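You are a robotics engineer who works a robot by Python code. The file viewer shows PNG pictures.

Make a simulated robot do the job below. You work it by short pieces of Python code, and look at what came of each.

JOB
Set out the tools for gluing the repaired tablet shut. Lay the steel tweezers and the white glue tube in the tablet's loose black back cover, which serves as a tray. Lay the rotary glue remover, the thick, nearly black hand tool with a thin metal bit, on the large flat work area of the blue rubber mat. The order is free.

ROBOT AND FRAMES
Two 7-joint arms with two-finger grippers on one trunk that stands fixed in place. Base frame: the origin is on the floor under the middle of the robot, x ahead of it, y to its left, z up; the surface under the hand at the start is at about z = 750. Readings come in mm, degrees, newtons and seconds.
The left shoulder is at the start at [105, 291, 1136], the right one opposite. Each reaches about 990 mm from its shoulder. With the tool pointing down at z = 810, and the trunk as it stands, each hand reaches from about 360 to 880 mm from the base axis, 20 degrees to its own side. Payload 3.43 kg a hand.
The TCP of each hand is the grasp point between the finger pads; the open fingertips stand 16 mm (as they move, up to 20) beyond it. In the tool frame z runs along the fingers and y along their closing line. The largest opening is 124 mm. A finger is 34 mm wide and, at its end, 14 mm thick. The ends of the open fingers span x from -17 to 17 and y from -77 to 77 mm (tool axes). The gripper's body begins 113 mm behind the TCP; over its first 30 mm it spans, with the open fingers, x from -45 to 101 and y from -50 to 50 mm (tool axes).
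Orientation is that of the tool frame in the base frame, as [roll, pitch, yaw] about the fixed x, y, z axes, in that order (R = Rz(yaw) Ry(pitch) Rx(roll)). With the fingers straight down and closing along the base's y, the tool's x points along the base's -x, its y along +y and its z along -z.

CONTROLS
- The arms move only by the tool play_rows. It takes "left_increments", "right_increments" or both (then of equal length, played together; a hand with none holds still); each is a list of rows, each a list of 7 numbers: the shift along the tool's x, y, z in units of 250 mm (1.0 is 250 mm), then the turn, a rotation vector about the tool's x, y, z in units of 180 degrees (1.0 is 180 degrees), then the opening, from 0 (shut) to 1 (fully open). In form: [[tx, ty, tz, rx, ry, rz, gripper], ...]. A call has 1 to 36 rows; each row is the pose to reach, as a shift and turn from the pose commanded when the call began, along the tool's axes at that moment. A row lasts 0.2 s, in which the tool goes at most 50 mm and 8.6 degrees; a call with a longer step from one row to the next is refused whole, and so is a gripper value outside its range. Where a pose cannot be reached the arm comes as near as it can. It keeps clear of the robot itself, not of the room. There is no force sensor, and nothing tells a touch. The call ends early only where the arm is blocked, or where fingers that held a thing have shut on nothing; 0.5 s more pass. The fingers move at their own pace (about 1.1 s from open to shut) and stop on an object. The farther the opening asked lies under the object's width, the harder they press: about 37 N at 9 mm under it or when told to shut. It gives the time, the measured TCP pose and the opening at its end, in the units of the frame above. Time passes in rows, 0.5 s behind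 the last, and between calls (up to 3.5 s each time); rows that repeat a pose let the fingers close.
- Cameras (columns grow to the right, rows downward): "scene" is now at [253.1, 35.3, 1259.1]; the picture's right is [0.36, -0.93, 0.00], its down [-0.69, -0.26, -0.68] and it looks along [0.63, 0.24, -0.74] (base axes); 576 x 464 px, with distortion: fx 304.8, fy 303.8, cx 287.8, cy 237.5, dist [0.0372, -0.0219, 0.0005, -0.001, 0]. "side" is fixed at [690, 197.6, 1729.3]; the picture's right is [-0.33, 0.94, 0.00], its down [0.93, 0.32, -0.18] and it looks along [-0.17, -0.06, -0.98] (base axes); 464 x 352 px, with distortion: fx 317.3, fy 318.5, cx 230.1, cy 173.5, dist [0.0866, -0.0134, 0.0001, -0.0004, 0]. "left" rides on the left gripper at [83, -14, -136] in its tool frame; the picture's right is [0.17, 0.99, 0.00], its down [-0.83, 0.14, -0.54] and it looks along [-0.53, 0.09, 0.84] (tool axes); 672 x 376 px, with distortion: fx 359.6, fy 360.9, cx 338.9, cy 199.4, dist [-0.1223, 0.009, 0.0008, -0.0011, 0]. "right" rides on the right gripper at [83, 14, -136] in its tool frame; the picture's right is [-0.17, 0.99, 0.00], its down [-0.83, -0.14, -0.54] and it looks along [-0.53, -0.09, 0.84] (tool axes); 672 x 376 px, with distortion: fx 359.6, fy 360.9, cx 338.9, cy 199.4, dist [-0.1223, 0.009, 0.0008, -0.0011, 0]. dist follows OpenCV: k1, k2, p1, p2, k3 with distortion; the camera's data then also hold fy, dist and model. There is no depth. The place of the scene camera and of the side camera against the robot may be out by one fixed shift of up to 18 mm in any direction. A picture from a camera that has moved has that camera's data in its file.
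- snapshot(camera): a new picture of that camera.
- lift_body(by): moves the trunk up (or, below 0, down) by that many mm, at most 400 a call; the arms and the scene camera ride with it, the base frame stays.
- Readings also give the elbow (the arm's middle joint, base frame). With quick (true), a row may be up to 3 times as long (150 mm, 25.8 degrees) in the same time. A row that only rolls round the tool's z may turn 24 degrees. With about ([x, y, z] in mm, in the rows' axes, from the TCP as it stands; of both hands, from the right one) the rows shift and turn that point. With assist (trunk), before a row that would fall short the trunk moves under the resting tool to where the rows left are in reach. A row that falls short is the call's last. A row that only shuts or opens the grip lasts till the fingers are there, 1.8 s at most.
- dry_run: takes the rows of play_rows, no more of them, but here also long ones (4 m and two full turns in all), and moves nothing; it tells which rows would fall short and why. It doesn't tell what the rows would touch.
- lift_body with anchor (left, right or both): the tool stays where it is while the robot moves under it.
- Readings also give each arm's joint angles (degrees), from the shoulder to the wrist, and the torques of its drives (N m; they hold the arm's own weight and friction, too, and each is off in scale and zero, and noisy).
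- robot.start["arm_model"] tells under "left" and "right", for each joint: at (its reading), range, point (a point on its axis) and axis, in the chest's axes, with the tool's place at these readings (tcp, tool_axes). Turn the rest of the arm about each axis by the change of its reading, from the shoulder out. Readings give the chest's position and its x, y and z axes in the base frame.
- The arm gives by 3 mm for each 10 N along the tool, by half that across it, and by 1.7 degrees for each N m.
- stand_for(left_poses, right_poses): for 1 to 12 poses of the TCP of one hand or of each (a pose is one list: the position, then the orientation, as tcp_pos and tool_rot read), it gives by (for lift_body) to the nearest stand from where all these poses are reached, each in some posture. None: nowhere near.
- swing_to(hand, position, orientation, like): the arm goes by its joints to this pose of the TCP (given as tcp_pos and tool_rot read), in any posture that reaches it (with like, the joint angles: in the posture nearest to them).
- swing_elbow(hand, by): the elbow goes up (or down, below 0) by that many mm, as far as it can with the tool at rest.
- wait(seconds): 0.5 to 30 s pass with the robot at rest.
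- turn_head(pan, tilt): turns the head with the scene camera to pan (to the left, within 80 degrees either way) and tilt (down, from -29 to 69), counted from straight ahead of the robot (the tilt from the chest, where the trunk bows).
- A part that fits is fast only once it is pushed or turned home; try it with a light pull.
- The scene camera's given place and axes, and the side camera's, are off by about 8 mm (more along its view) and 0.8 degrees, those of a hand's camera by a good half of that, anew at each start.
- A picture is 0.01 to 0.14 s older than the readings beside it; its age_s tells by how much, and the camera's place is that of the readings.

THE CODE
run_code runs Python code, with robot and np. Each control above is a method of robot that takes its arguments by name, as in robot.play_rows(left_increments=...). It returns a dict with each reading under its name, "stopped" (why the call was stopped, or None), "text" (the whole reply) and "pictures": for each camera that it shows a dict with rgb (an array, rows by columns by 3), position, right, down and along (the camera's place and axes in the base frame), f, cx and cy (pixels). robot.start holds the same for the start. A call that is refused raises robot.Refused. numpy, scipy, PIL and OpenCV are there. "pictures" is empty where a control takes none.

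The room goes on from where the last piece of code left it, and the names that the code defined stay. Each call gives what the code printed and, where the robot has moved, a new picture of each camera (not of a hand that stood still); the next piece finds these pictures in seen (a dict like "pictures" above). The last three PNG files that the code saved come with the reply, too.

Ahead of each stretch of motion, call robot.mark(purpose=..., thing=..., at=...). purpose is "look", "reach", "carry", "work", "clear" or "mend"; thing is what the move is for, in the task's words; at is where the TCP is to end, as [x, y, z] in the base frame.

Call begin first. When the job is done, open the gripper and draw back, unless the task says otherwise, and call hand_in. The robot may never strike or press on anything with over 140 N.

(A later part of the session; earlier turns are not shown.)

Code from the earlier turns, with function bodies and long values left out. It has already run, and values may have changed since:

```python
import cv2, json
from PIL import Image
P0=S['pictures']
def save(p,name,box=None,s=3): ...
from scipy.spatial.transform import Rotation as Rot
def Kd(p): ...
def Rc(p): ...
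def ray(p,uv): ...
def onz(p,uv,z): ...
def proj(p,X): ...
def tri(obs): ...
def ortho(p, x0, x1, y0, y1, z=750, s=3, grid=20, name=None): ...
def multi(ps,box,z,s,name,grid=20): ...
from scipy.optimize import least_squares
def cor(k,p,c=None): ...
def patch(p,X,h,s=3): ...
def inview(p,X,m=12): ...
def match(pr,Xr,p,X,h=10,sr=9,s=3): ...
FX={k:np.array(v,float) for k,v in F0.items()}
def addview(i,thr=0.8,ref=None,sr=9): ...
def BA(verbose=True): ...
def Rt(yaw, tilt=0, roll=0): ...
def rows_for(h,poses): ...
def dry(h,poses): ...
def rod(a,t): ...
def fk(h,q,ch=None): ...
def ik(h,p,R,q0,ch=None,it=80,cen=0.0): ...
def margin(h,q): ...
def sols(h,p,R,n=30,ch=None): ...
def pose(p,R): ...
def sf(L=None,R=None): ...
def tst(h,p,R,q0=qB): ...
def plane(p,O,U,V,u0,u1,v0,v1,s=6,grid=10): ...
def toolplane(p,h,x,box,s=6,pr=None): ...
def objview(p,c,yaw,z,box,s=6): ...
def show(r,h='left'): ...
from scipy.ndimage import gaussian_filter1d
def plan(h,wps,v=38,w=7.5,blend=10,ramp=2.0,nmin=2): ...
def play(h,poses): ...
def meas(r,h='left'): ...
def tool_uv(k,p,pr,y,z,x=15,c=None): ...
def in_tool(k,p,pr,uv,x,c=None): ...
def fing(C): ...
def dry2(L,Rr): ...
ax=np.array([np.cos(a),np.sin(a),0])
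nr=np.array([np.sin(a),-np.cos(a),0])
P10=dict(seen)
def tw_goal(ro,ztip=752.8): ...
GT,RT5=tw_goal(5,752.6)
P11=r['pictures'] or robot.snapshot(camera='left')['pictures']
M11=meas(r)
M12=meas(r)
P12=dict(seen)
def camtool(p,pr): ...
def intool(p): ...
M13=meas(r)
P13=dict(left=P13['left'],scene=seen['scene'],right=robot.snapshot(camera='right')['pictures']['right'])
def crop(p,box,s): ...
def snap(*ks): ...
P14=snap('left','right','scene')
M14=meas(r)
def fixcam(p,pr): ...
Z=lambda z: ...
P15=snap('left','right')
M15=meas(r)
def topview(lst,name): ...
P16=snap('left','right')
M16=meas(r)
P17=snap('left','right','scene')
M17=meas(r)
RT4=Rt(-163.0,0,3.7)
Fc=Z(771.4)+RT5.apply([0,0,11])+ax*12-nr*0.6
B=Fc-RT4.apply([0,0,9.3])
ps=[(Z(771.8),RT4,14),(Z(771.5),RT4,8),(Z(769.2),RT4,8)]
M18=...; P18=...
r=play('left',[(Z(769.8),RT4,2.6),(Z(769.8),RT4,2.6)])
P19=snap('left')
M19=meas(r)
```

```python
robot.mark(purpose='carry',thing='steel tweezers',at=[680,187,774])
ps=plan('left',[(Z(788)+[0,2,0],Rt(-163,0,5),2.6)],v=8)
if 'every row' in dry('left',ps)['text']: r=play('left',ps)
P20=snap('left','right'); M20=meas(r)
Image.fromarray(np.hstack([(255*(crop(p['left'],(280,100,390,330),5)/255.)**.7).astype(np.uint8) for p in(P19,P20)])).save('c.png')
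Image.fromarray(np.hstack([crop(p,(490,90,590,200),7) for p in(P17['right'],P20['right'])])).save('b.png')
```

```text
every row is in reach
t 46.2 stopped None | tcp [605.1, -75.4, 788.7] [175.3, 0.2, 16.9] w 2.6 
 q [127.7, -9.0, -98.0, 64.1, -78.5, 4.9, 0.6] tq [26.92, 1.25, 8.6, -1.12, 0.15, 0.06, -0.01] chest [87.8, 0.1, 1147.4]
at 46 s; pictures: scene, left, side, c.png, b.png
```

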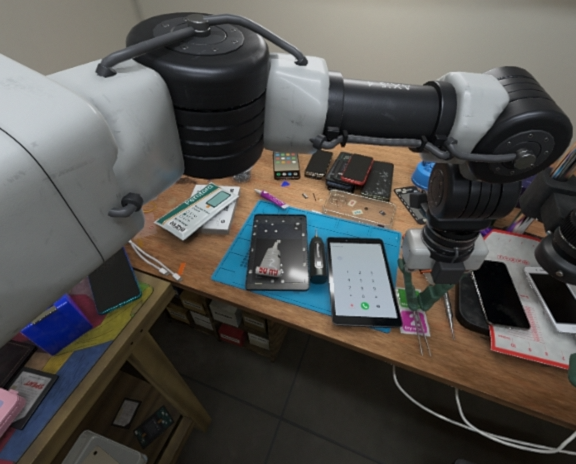

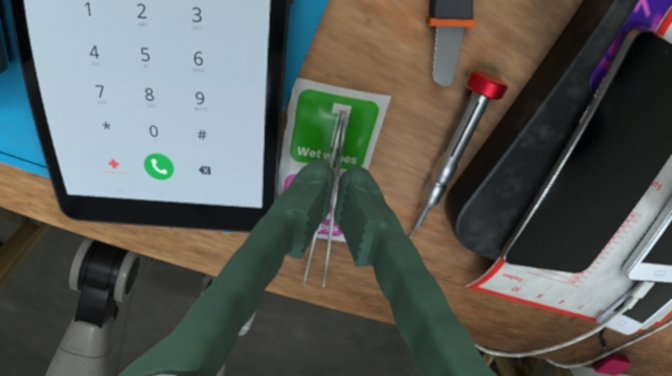

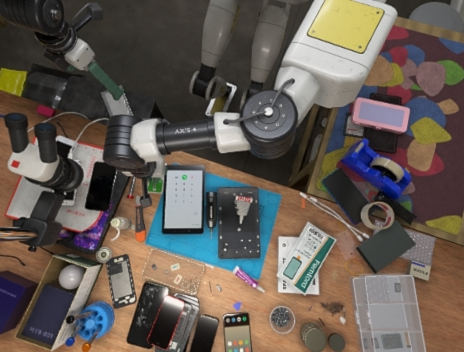

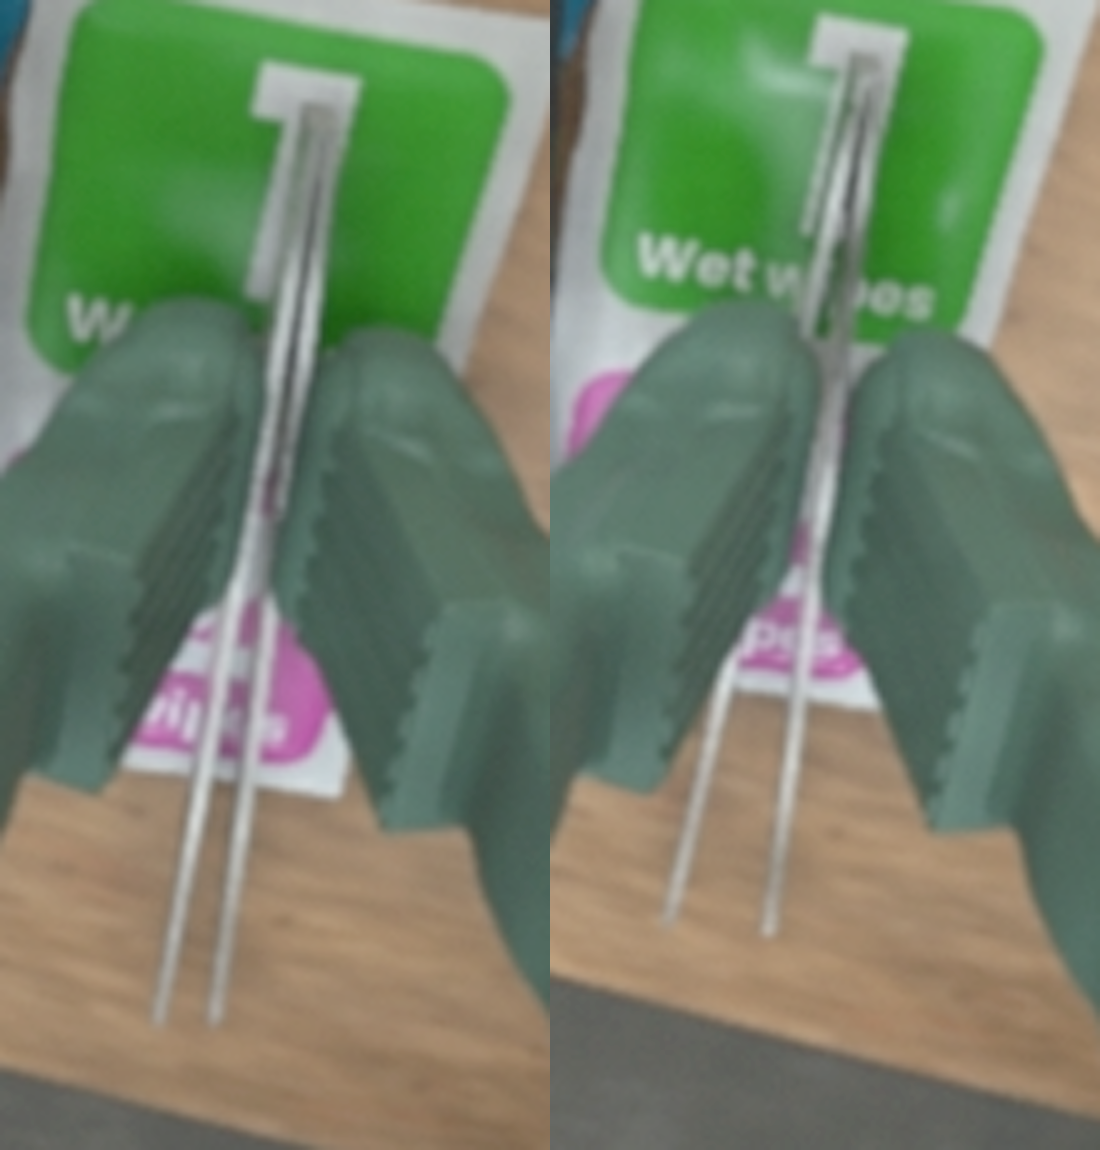

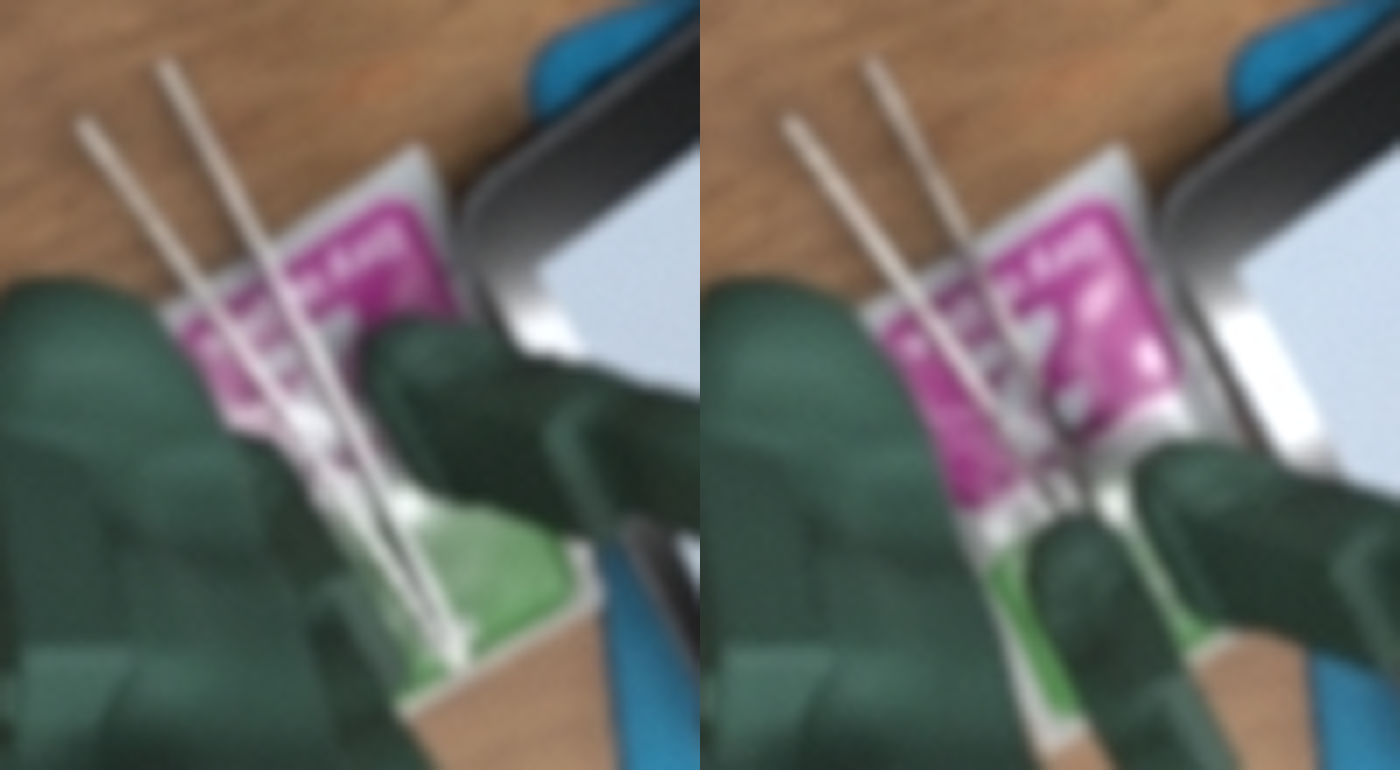

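```python
ref=fixcam(P11['left'],M11)
pts=[FX[n] for n in('call','star','del','s3','s4')]+[onz(ref,uv,760.3) for uv in[(63,35),(121,37),(177,38),(68,78),(124,81),(180,85),(79,118),(130,122),(184,126)]]+[onz(ref,(452,58),753),onz(ref,(456,162),755)]
def pnp(p,m):
    q=fixcam(p['left'],m); O=[]
    for X in pts:
        if inview(q,X,20):
            uv,s_=match(ref,X,q,X,h=7,sr=5)
            if s_>.93: O.append((X,uv))
    X=np.array([o[0] for o in O]); U=np.array([o[1] for o in O])
    mk=lambda d:(m[0]+d[:3],Rot.from_rotvec(np.radians(d[3:]))*m[1])
    s=least_squares(lambda d:np.r_[(proj(fixcam(p['left'],mk(d)),X)-U).ravel()/.1,d[3:]/.2],np.zeros(6),loss='soft_l1')
    return mk(s.x),len(O)
MM={}
for i,(p,m) in enumerate([(P11,M11),(P12,M12),(P13,M13),(P14,M14),(P15,M15),(P16,M16),(P17,M17),(P18,M18),(P19,M19),(P20,M20)],11):
    MM[i],n=pnp(p,m); print(i,m[0],MM[i][0].round(1),MM[i][1].as_euler('xyz',degrees=True).round(1),n)
Fc18=MM[18][0]+MM[18][1].apply([0,0,10])
Image.fromarray(np.hstack([objview(fixcam(p['left'],MM[i]),Fc18[:2],17,760,(-25,25,-55,90),8) for p,i in((P18,18),(P19,19),(P20,20))])).save('a.png')
P20['scene']=seen['scene']
Image.fromarray(np.hstack([(255*(crop(P20['right'],(520,135,600,215),8)/255.)**.55).astype(np.uint8),(255*(crop(P20['scene'],(390,270,454,334),10)/255.)**.55).astype(np.uint8)])).save('b.png')
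```

```text
11 [594.1 -83.6 773.4] [594.1 -83.6 773.4] [174.9   0.   16. ] 16
12 [595.  -84.3 773.2] [594.  -84.4 772.8] [174.9  -0.   16. ] 16
13 [594.6 -84.2 773.5] [593.6 -84.5 773. ] [175.1  -0.3  16.1] 16
14 [594.6 -84.1 777.4] [593.2 -84.3 776.3] [175.2  -0.2  16.1] 16
15 [595.8 -82.6 771. ] [593.8 -82.9 771.4] [ 1.752e+02 -1.000e-01  1.600e+01] 16
16 [594.6 -81.7 770.1] [593.4 -82.7 770.1] [ 1.751e+02 -1.000e-01  1.600e+01] 16
17 [594.9 -81.6 771.8] [592.9 -82.6 770.6] [175.   -0.3  16.1] 16
18 [605.2 -77.3 770.7] [604.2 -78.8 770.3] [176.2   0.2  16.9] 16
19 [605.4 -78.6 771.7] [604.2 -79.2 770.8] [176.1   0.2  16.9] 16
20 [605.1 -75.4 788.7] [604.5 -76.8 788. ] [175.2   0.   17. ] 16
at 46 s; pictures: a.png, b.png
```

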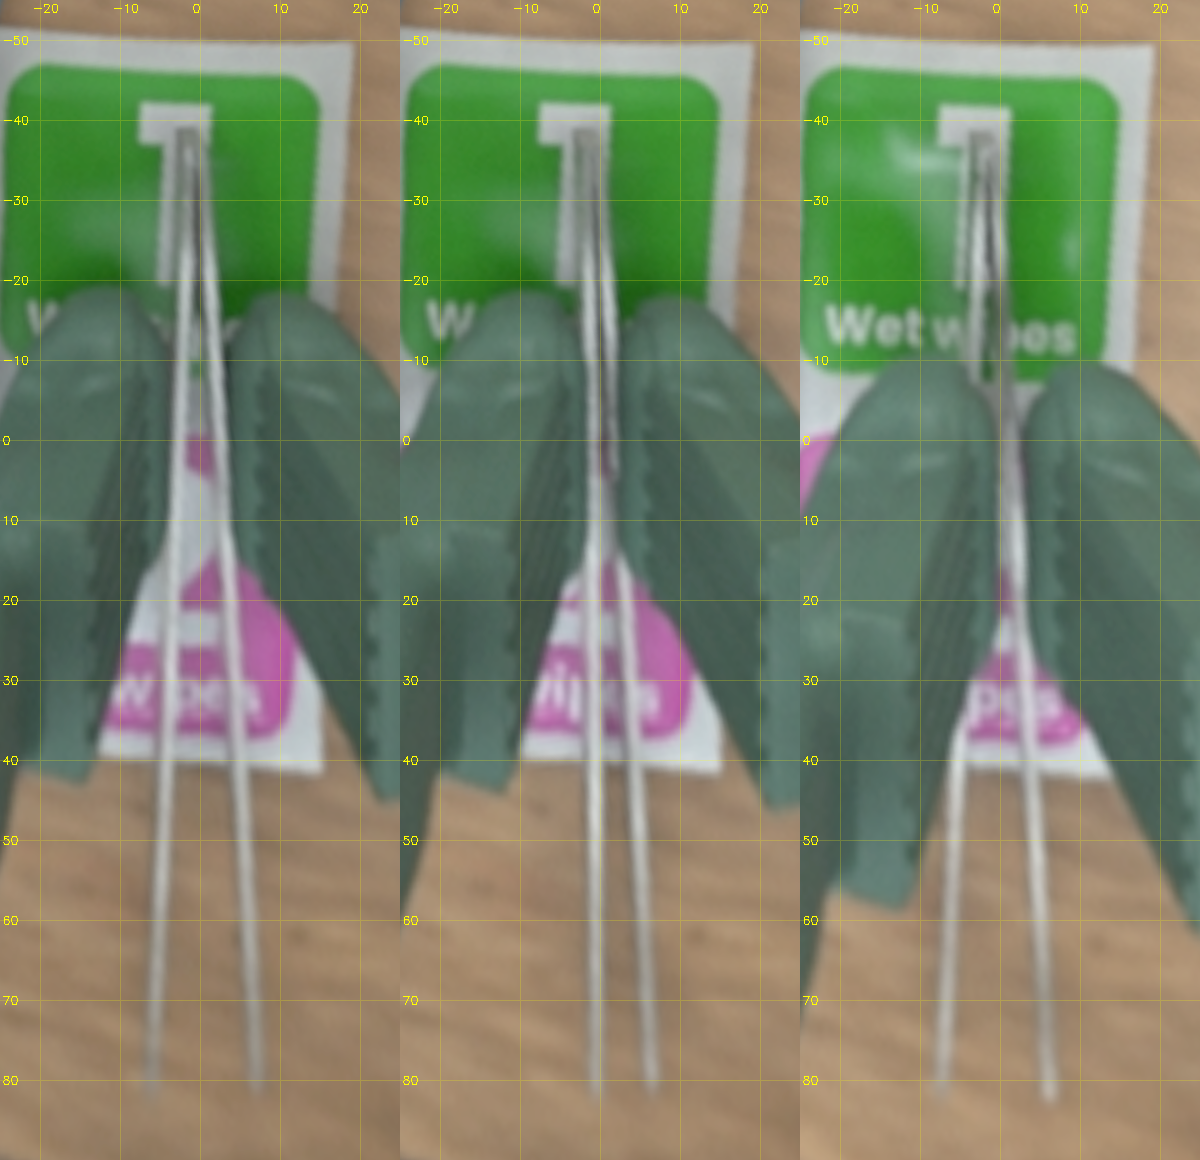

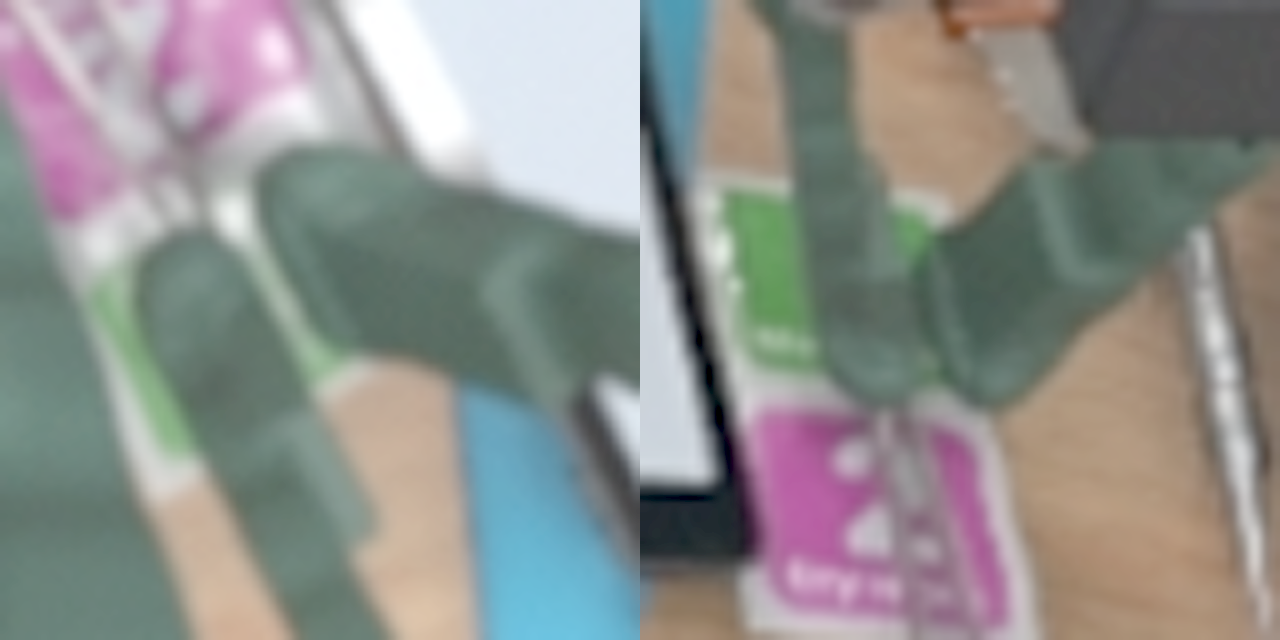

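```python
B=B-nr*0.9
for ro in(2.0,2.5,3.0,3.5):
    RT3=Rt(-163.0,0,ro); Bz=lambda z: Z(z)+RT4.apply([0,0,9])*[1,1,0]-RT3.apply([0,0,9])*[1,1,0]
    ps=[(Bz(784),Rt(-163,0,4.5),14),(Bz(778),Rt(-163,0,ro+.7),14),(Bz(772),RT3,14),(Bz(772),RT3,9.3),(Bz(765.5),RT3,9.3)]
    print(ro)
    if 'every row' in dry('left',ps)['text']: break
robot.mark(purpose='mend',thing='steel tweezers',at=[round(B[0]),round(B[1]),768])
r=play('left',ps)
P21=snap('left'); M21=meas(r); MM[21],n=pnp(P21,M21); print(MM[21][0].round(1),n)
Fc21=MM[21][0]+MM[21][1].apply([0,0,9])
Image.fromarray(np.hstack([objview(fixcam(p['left'],MM[i]),Fc21[:2],17,760,(-25,25,-55,90),8) for p,i in((P20,20),(P21,21))])).save('a.png')
```

```text
2.0
left hand would fall short: row 1, 2, 3, 4, 5 (row 1: the arm would meet the robot's body; short by 4.0 mm and 1.0 degrees; the last pose is in reach with the trunk moved by -100.0 mm; with assist the robot looks for a place from which the rows are in reach)
2.5
left hand would fall short: row 1, 2, 3, 4, 5 (row 1: the arm would meet the robot's body; short by 4.0 mm and 1.0 degrees; the last pose is in reach with the trunk moved by -100.0 mm; with assist the robot looks for a place from which the rows are in reach)
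3.0
left hand would fall short: row 3, 4, 5 (row 3: the arm would meet the robot's body; short by 6.0 mm and 1.0 degrees; the last pose is in reach with the trunk moved by -50.0 mm; with assist the robot looks for a place from which the rows are in reach)
3.5
every row is in reach
t 48.6 stopped None | tcp [606.3, -75.7, 769.7] [176.5, -0.3, 16.8] w 8.9 
 q [122.7, -10.5, -92.6, 59.0, -83.1, -2.1, -3.8] tq [23.45, -0.49, 6.04, -0.68, 0.21, 0.05, -0.03] chest [87.4, 0.2, 1147.1]
[604.6 -77.4 769.3] 16
at 49 s; pictures: scene, left, side, a.png
```

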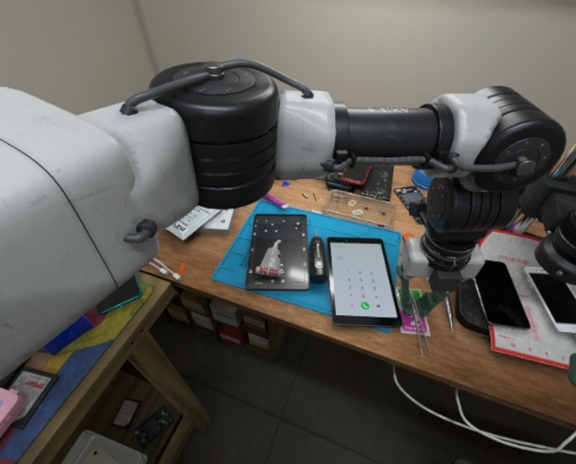

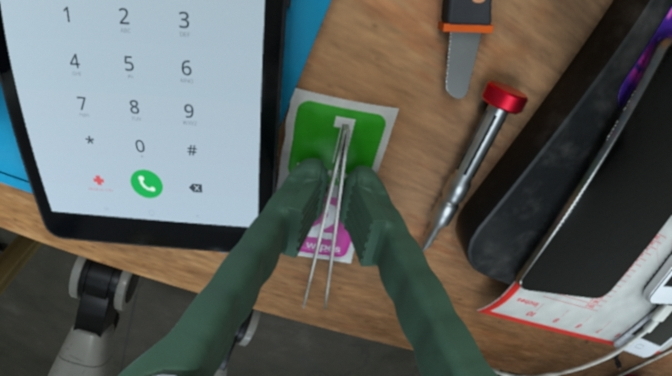

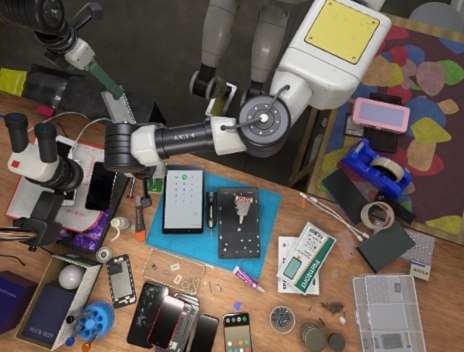

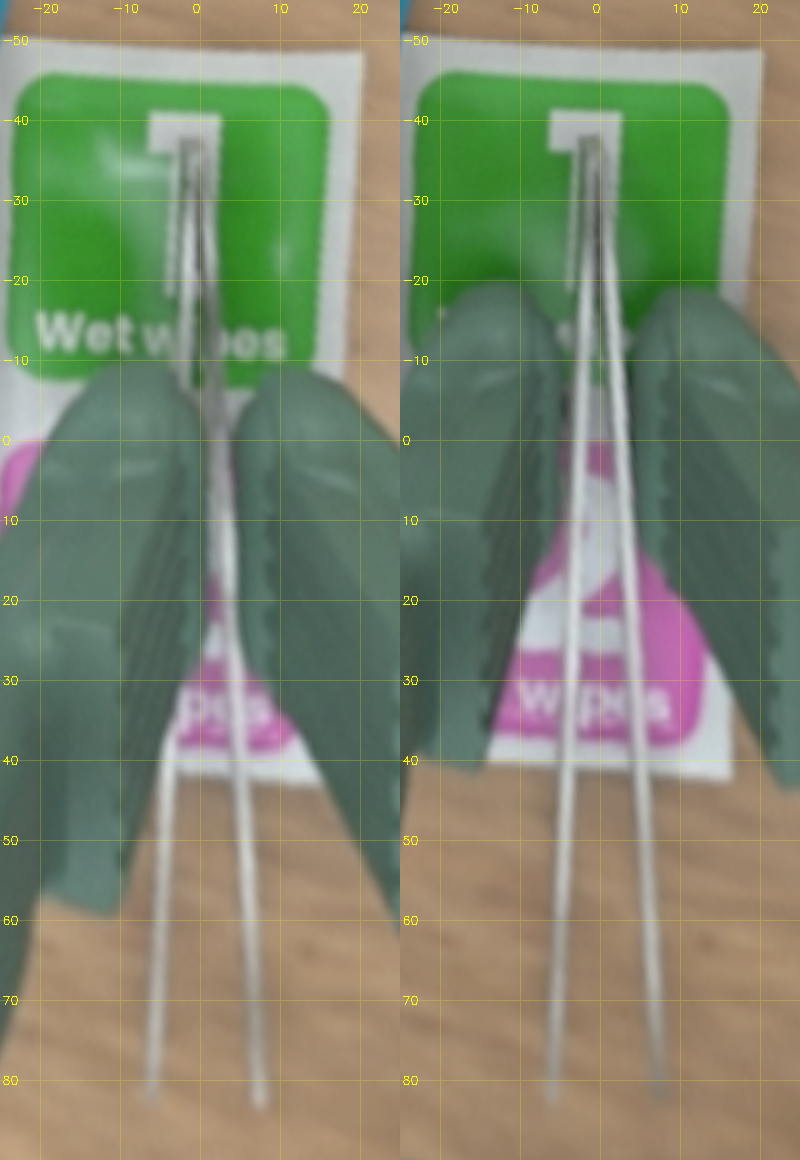

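```python
r=play('left',[(Bz(764.8),RT3,4.0),(Bz(764.8),RT3,4.0)])
P22=snap('left'); M22=meas(r); MM[22],n=pnp(P22,M22); print(MM[22][0].round(1),n)
Image.fromarray(np.hstack([objview(fixcam(p['left'],MM[i]),Fc21[:2],17,760,(-25,25,-55,90),8) for p,i in((P19,19),(P21,21),(P22,22))])).save('a.png')
```

```text
t 49.6 stopped None | tcp [606.1, -75.5, 768.7] [176.6, 0.0, 16.9] w 3.7 
 q [122.6, -10.5, -92.5, 58.5, -83.1, -1.8, -4.2] tq [22.61, -0.59, 5.93, 0.06, 0.74, -0.03, 0.0] chest [87.3, 0.2, 1147.0]
[604.6 -76.9 768.6] 16
at 50 s; pictures: scene, left, side, a.png
```

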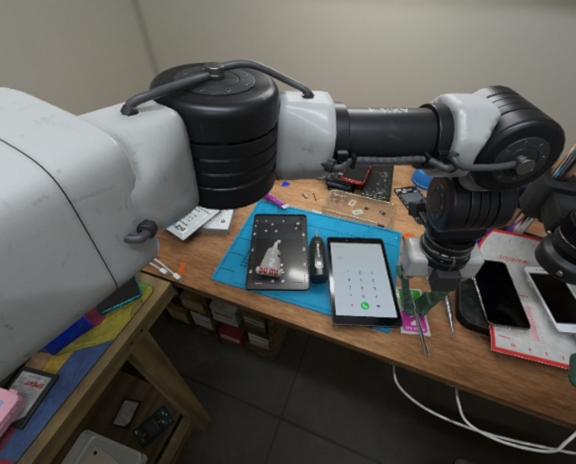

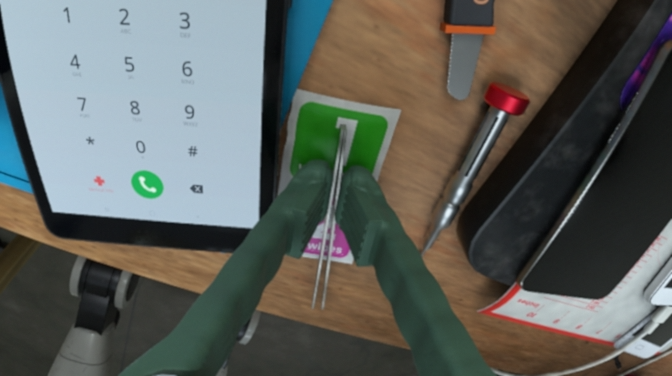

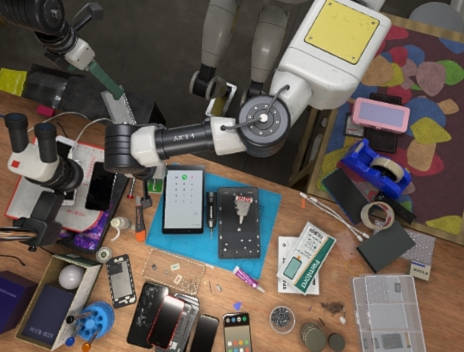

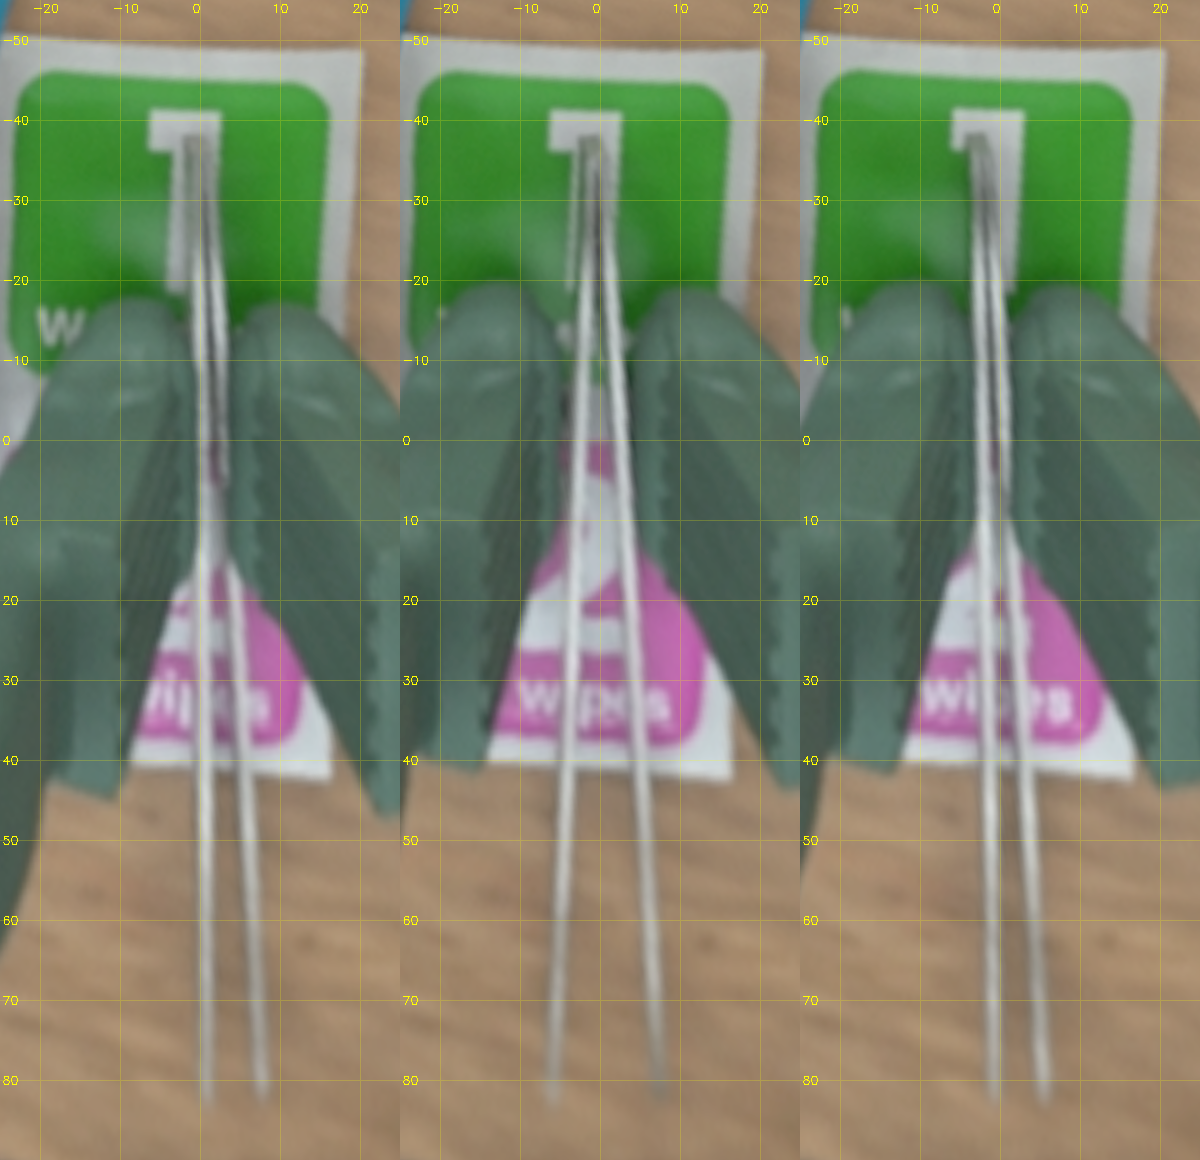

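```python
r=play('left',[(Bz(765.3),RT3,0),(Bz(765.3),RT3,0)])
P23=snap('left'); M23=meas(r); MM[23],n=pnp(P23,M23); print(MM[23][0].round(1),n)
Image.fromarray(np.hstack([objview(fixcam(p['left'],MM[i]),Fc21[:2],17,760,(-25,25,-55,90),8) for p,i in((P22,22),(P23,23))])).save('a.png')
```

```text
t 50.6 stopped None | tcp [606.9, -78.4, 773.7] [176.1, 0.0, 17.0] w 0.5 
 q [122.8, -10.4, -92.2, 58.8, -83.0, -1.8, -3.9] tq [19.13, 0.52, 2.86, -0.32, -0.98, 0.05, -0.09] chest [86.3, 0.2, 1147.3]
[605.2 -78.9 772.1] 16
at 51 s; pictures: scene, left, side, a.png
```

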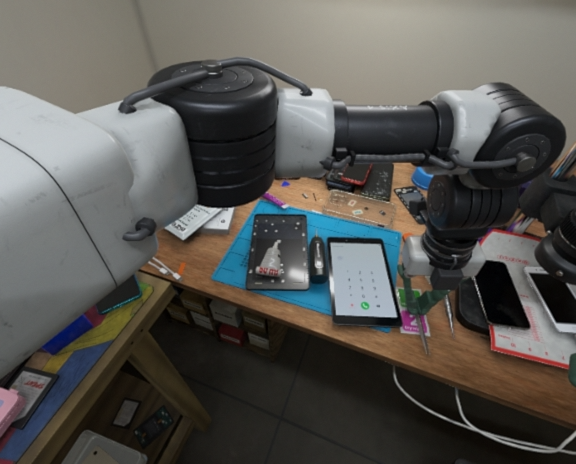

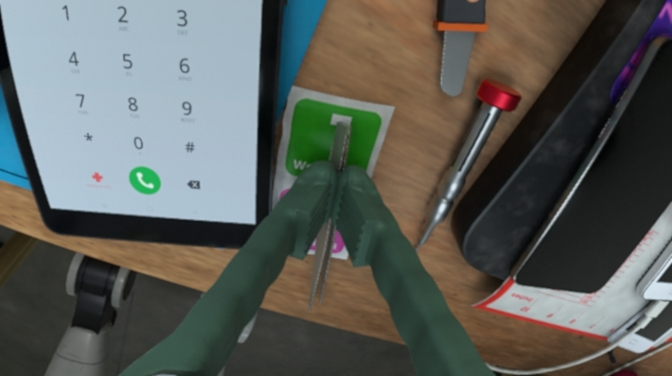

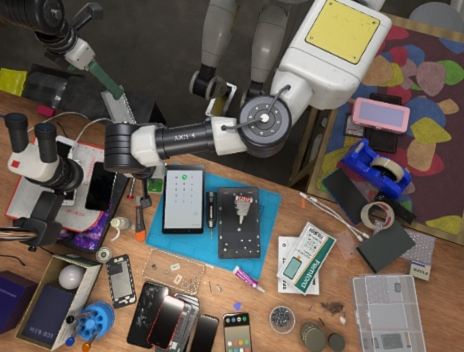

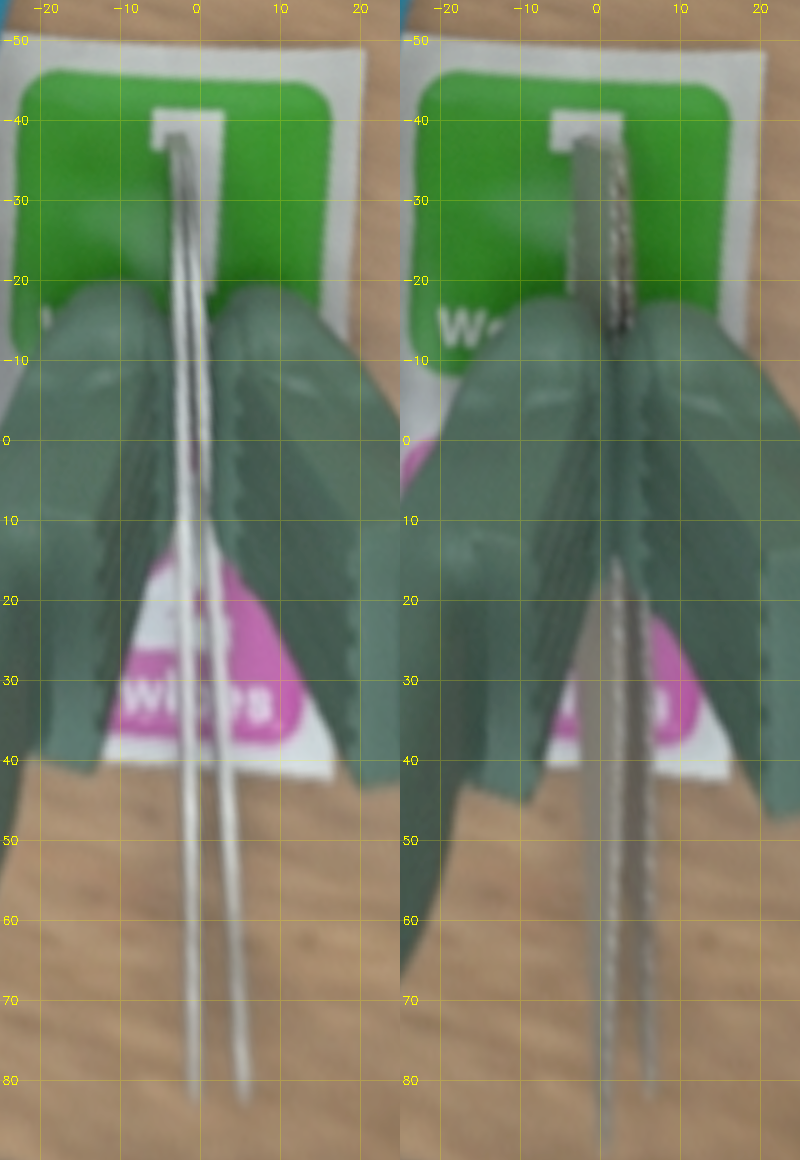

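```python
B=B-nr*1.0
robot.mark(purpose='mend',thing='steel tweezers',at=[round(B[0]),round(B[1]),779])
ps=[(Bz(773),RT3,0),(Bz(779.5),Rt(-163,0,4.2),0),(Bz(779.5),Rt(-163,0,4.2),14)]
if 'every row' in dry('left',ps)['text']: r=play('left',ps)
P24=snap('left'); M24=meas(r); MM[24],n=pnp(P24,M24); print(MM[24][0].round(1),n)
Image.fromarray(np.hstack([objview(fixcam(p['left'],MM[i]),Fc21[:2],17,760,(-25,25,-55,90),8) for p,i in((P21,21),(P24,24))])).save('a.png')
```

```text
every row is in reach
t 51.5 stopped None | tcp [607.2, -74.2, 779.3] [176.0, 0.0, 16.8] w 13.8 
 q [124.2, -9.5, -93.2, 61.1, -82.4, -0.3, -2.5] tq [27.39, 0.66, 8.8, -0.86, 0.22, 0.14, 0.02] chest [88.9, -0.4, 1147.8]
[604.9 -76.  778.2] 15
at 52 s; pictures: scene, left, side, a.png
```

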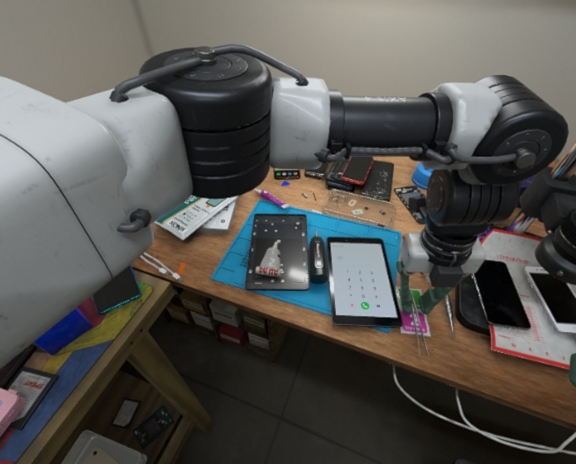

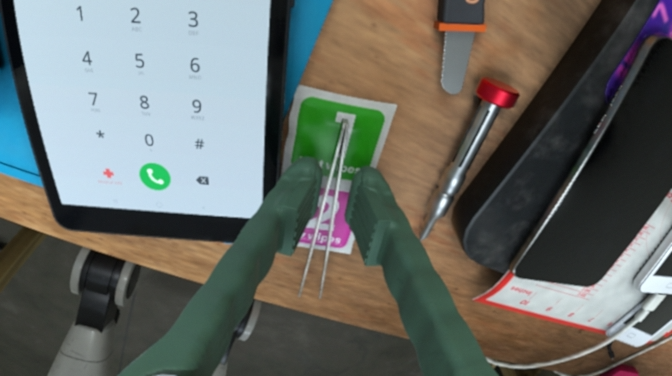

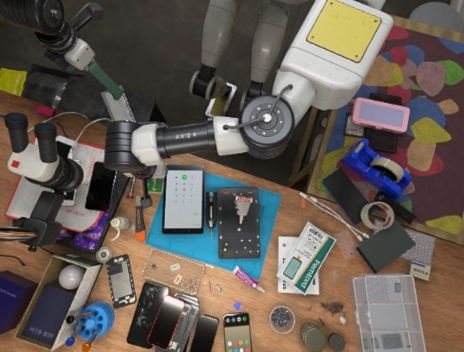

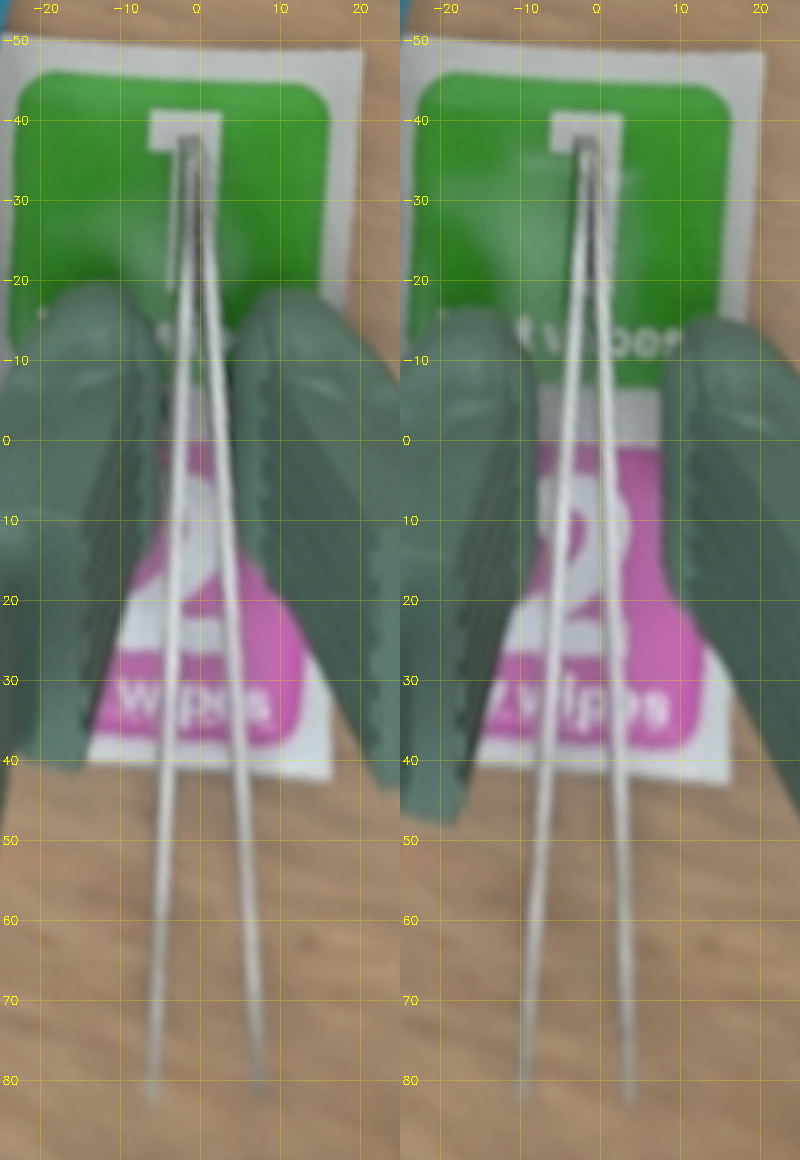

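```python
B=B-nr*0.8
for ro in(3.0,3.25,3.5):
    RT3=Rt(-163.6,0,ro)
    ps=[(Bz(776),Rt(-163.5,0,ro+.5),14),(Bz(772),RT3,14),(Bz(772),RT3,9.3),(Bz(765.5),RT3,9.3),(Bz(764.8),RT3,9.3),(Bz(764.3),RT3,3.6),(Bz(764.3),RT3,3.6)]
    ok='every row' in dry('left',ps)['text']; print(ro)
    if ok: break
if ok:
    robot.mark(purpose='mend',thing='steel tweezers',at=[round(B[0]),round(B[1]),768])
    r=play('left',ps)
P25=snap('left'); M25=meas(r); MM[25],n=pnp(P25,M25); print(MM[25][0].round(1),n)
Image.fromarray(np.hstack([objview(fixcam(p['left'],MM[i]),Fc21[:2],17,760,(-25,25,-55,90),8) for p,i in((P22,22),(P25,25))])).save('a.png')
```

```text
left hand would fall short: row 4, 5, 6, 7 (row 4: the arm would meet the robot's body; short by 8.0 mm and 0.0 degrees; the last pose is in reach with the trunk moved by -50.0 mm; with assist the robot looks for a place from which the rows are in reach)
3.0
every row is in reach
3.25
t 54.1 stopped None | tcp [605.5, -73.7, 769.8] [176.7, -0.1, 16.7] w 3.2 
 q [122.6, -10.3, -92.5, 59.1, -83.3, -2.1, -4.1] tq [21.17, -1.84, 5.67, -0.1, 0.55, 0.37, -0.04] chest [87.0, 0.8, 1146.9]
[604.2 -75.  768.3] 16
at 54 s; pictures: scene, left, side, a.png
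```

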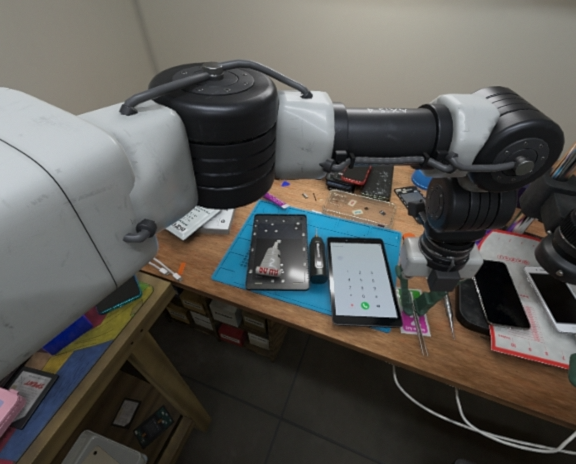

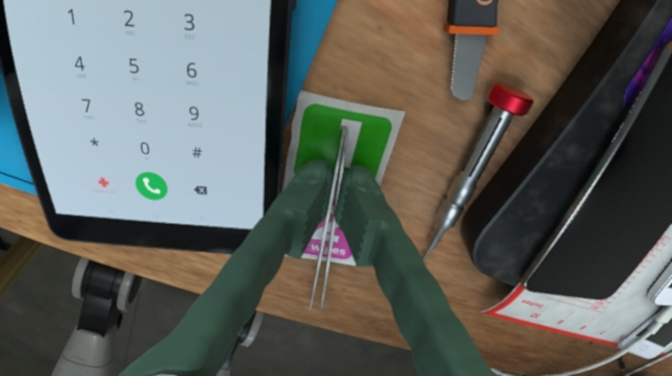

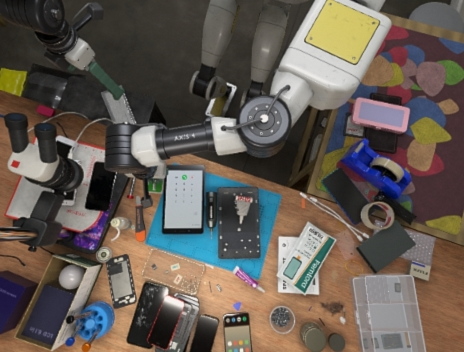

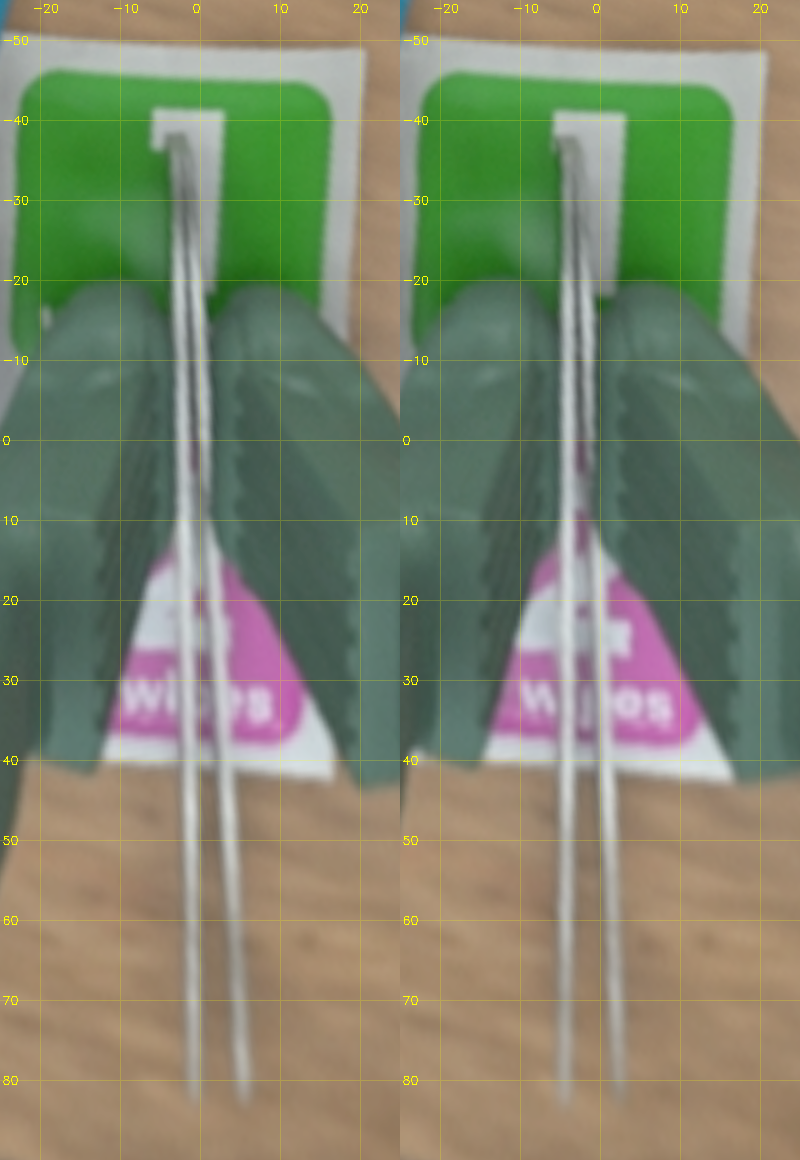

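```python
robot.mark(purpose='carry',thing='steel tweezers',at=[680,187,772])
ps=[(Bz(767),RT3,3.6),(Bz(770.5),RT3,3.6),(Bz(775),Rt(-163.6,0,3.7),3.6),(Bz(779),Rt(-163.6,0,4.1),3.6)]
if 'every row' in dry('left',ps)['text']: r=play('left',ps)
P26=snap('left','right'); M26=meas(r)
Image.fromarray(np.hstack([(255*(crop(p['left'],(280,100,390,330),5)/255.)**.7).astype(np.uint8) for p in(P25,P26)])).save('c.png')
```

```text
every row is in reach
t 55.4 stopped None | tcp [604.2, -75.5, 778.5] [176.3, -0.1, 16.6] w 3.2 
 q [124.8, -9.7, -94.6, 61.5, -81.6, 0.8, -2.1] tq [27.43, 0.55, 8.61, -0.93, 0.03, 0.13, -0.04] chest [88.3, -0.0, 1148.2]
at 55 s; pictures: scene, left, side, c.png
```

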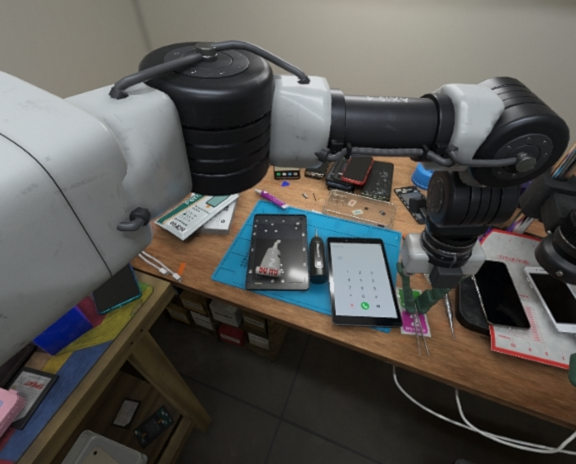

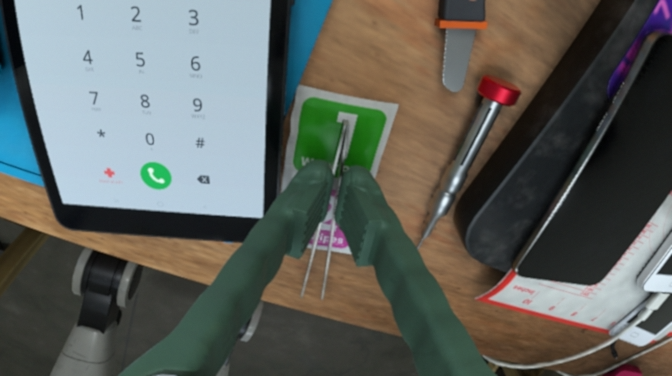

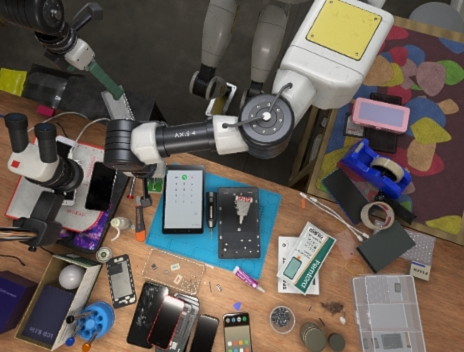

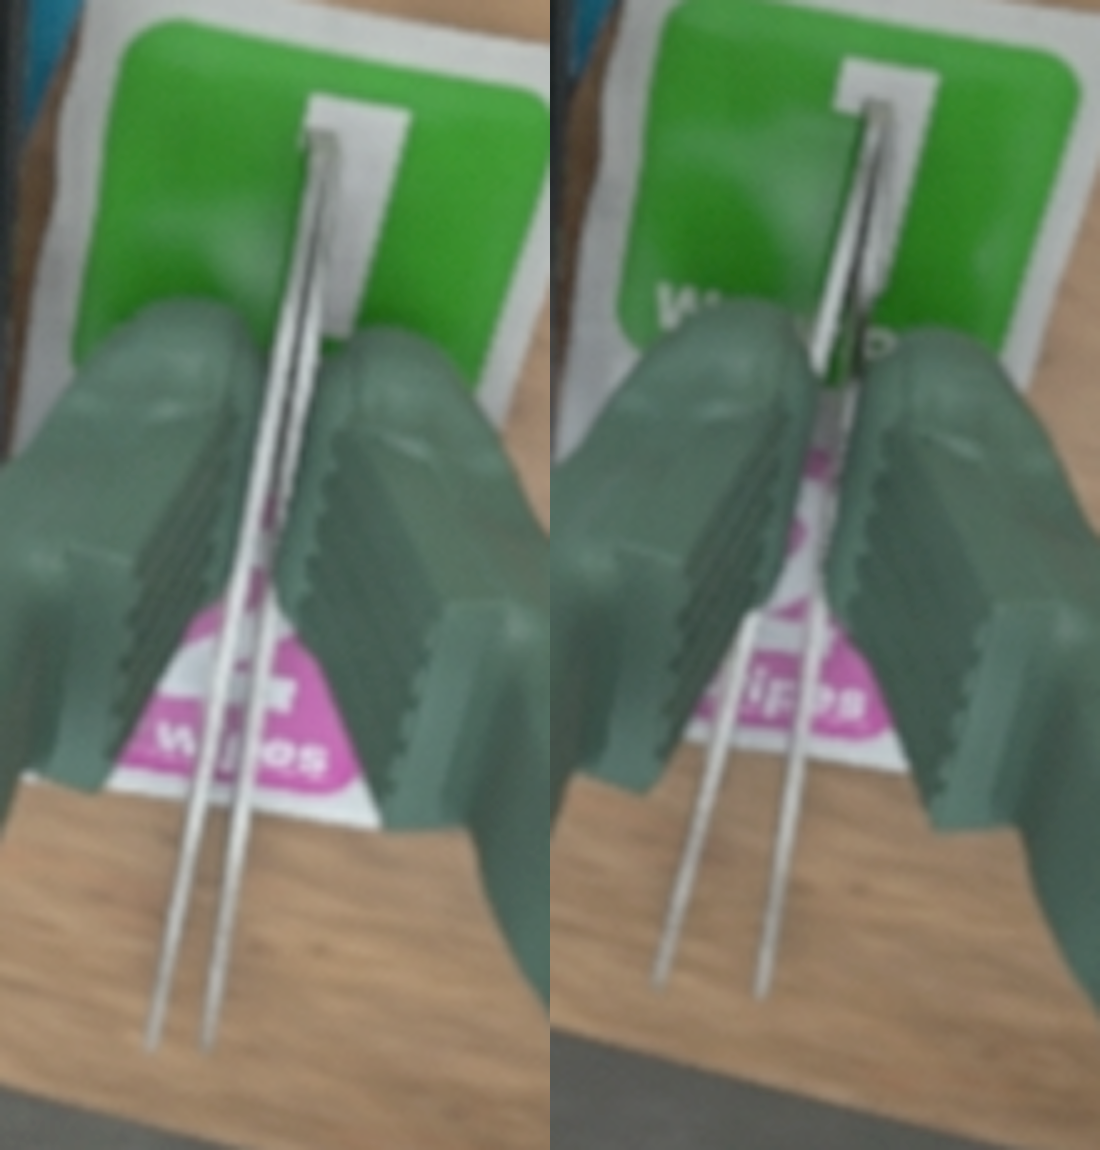

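```python
P26['scene']=seen['scene']; MM[26],n=pnp(P26,M26); print(MM[26][0].round(1))
Lc=fixcam(P20['left'],MM[20]); Rc0=cor('right',P0['right']); Rc1=cor('right',P26['right']); Sc=cor('scene',P26['scene'])
def edge_z(p,y,z=751):
    xs=np.arange(485,510,.1); X=np.stack([np.tile(xs,(15,1)),np.tile(y+np.arange(-7,8)[:,None],(1,len(xs))),np.full((15,len(xs)),z)],-1)
    uv=proj(p,X).astype(np.float32); im=cv2.remap(p['rgb'].astype(np.float32),uv[...,0],uv[...,1],cv2.INTER_LINEAR).mean(0)
    g=gaussian_filter1d(im[:,0],6,order=1); return round(xs[np.argmax(g)],1)
for y in(-40,-140,-170): print(y,[edge_z(p,y) for p in(Lc,fixcam(P26['left'],MM[26]),cor('left',P10['left']),Rc0,Rc1,Sc,cor('side',P0['side']))])
multi([Lc,Rc0,Rc1,Sc],(420,660,-170,-30),751,3.2,'a.png',grid=20)
Image.fromarray(np.hstack([objview(fixcam(p['left'],MM[i]),Fc21[:2],17,760,(-25,25,-55,90),8) for p,i in((P24,24),(P26,26))])).save('b.png')
for ro in(6,9,12,15):
    print(ro); dry('left',[((565,-89,770),Rt(-166,0,ro),4),((528,-93,768),Rt(-178,0,ro),4)])
for ro in(9,12,15,18):
    print(ro); dry('left',[((565,-89,770),Rt(-166,0,ro),4),((528,-93,768),Rt(-178,0,ro),4),((477,-95,775),Rt(-178,0,ro),24),((477,-95,760),Rt(-178,0,ro),24)])
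```

```text
[603.8 -75.9 777.9]
-40 [np.float64(500.0), np.float64(500.1), np.float64(501.3), np.float64(500.1), np.float64(498.2), np.float64(499.6), np.float64(500.3)]
-140 [np.float64(500.0), np.float64(500.2), np.float64(501.5), np.float64(500.1), np.float64(498.4), np.float64(499.7), np.float64(500.0)]
-170 [np.float64(500.1), np.float64(500.4), np.float64(501.6), np.float64(500.2), np.float64(498.6), np.float64(499.7), np.float64(499.8)]
6
every row is in reach
9
every row is in reach
12
every row is in reach
15
every row is in reach
9
every row is in reach
12
every row is in reach
15
every row is in reach
18
every row is in reach
at 55 s; pictures: scene, side, a.png, b.png
```

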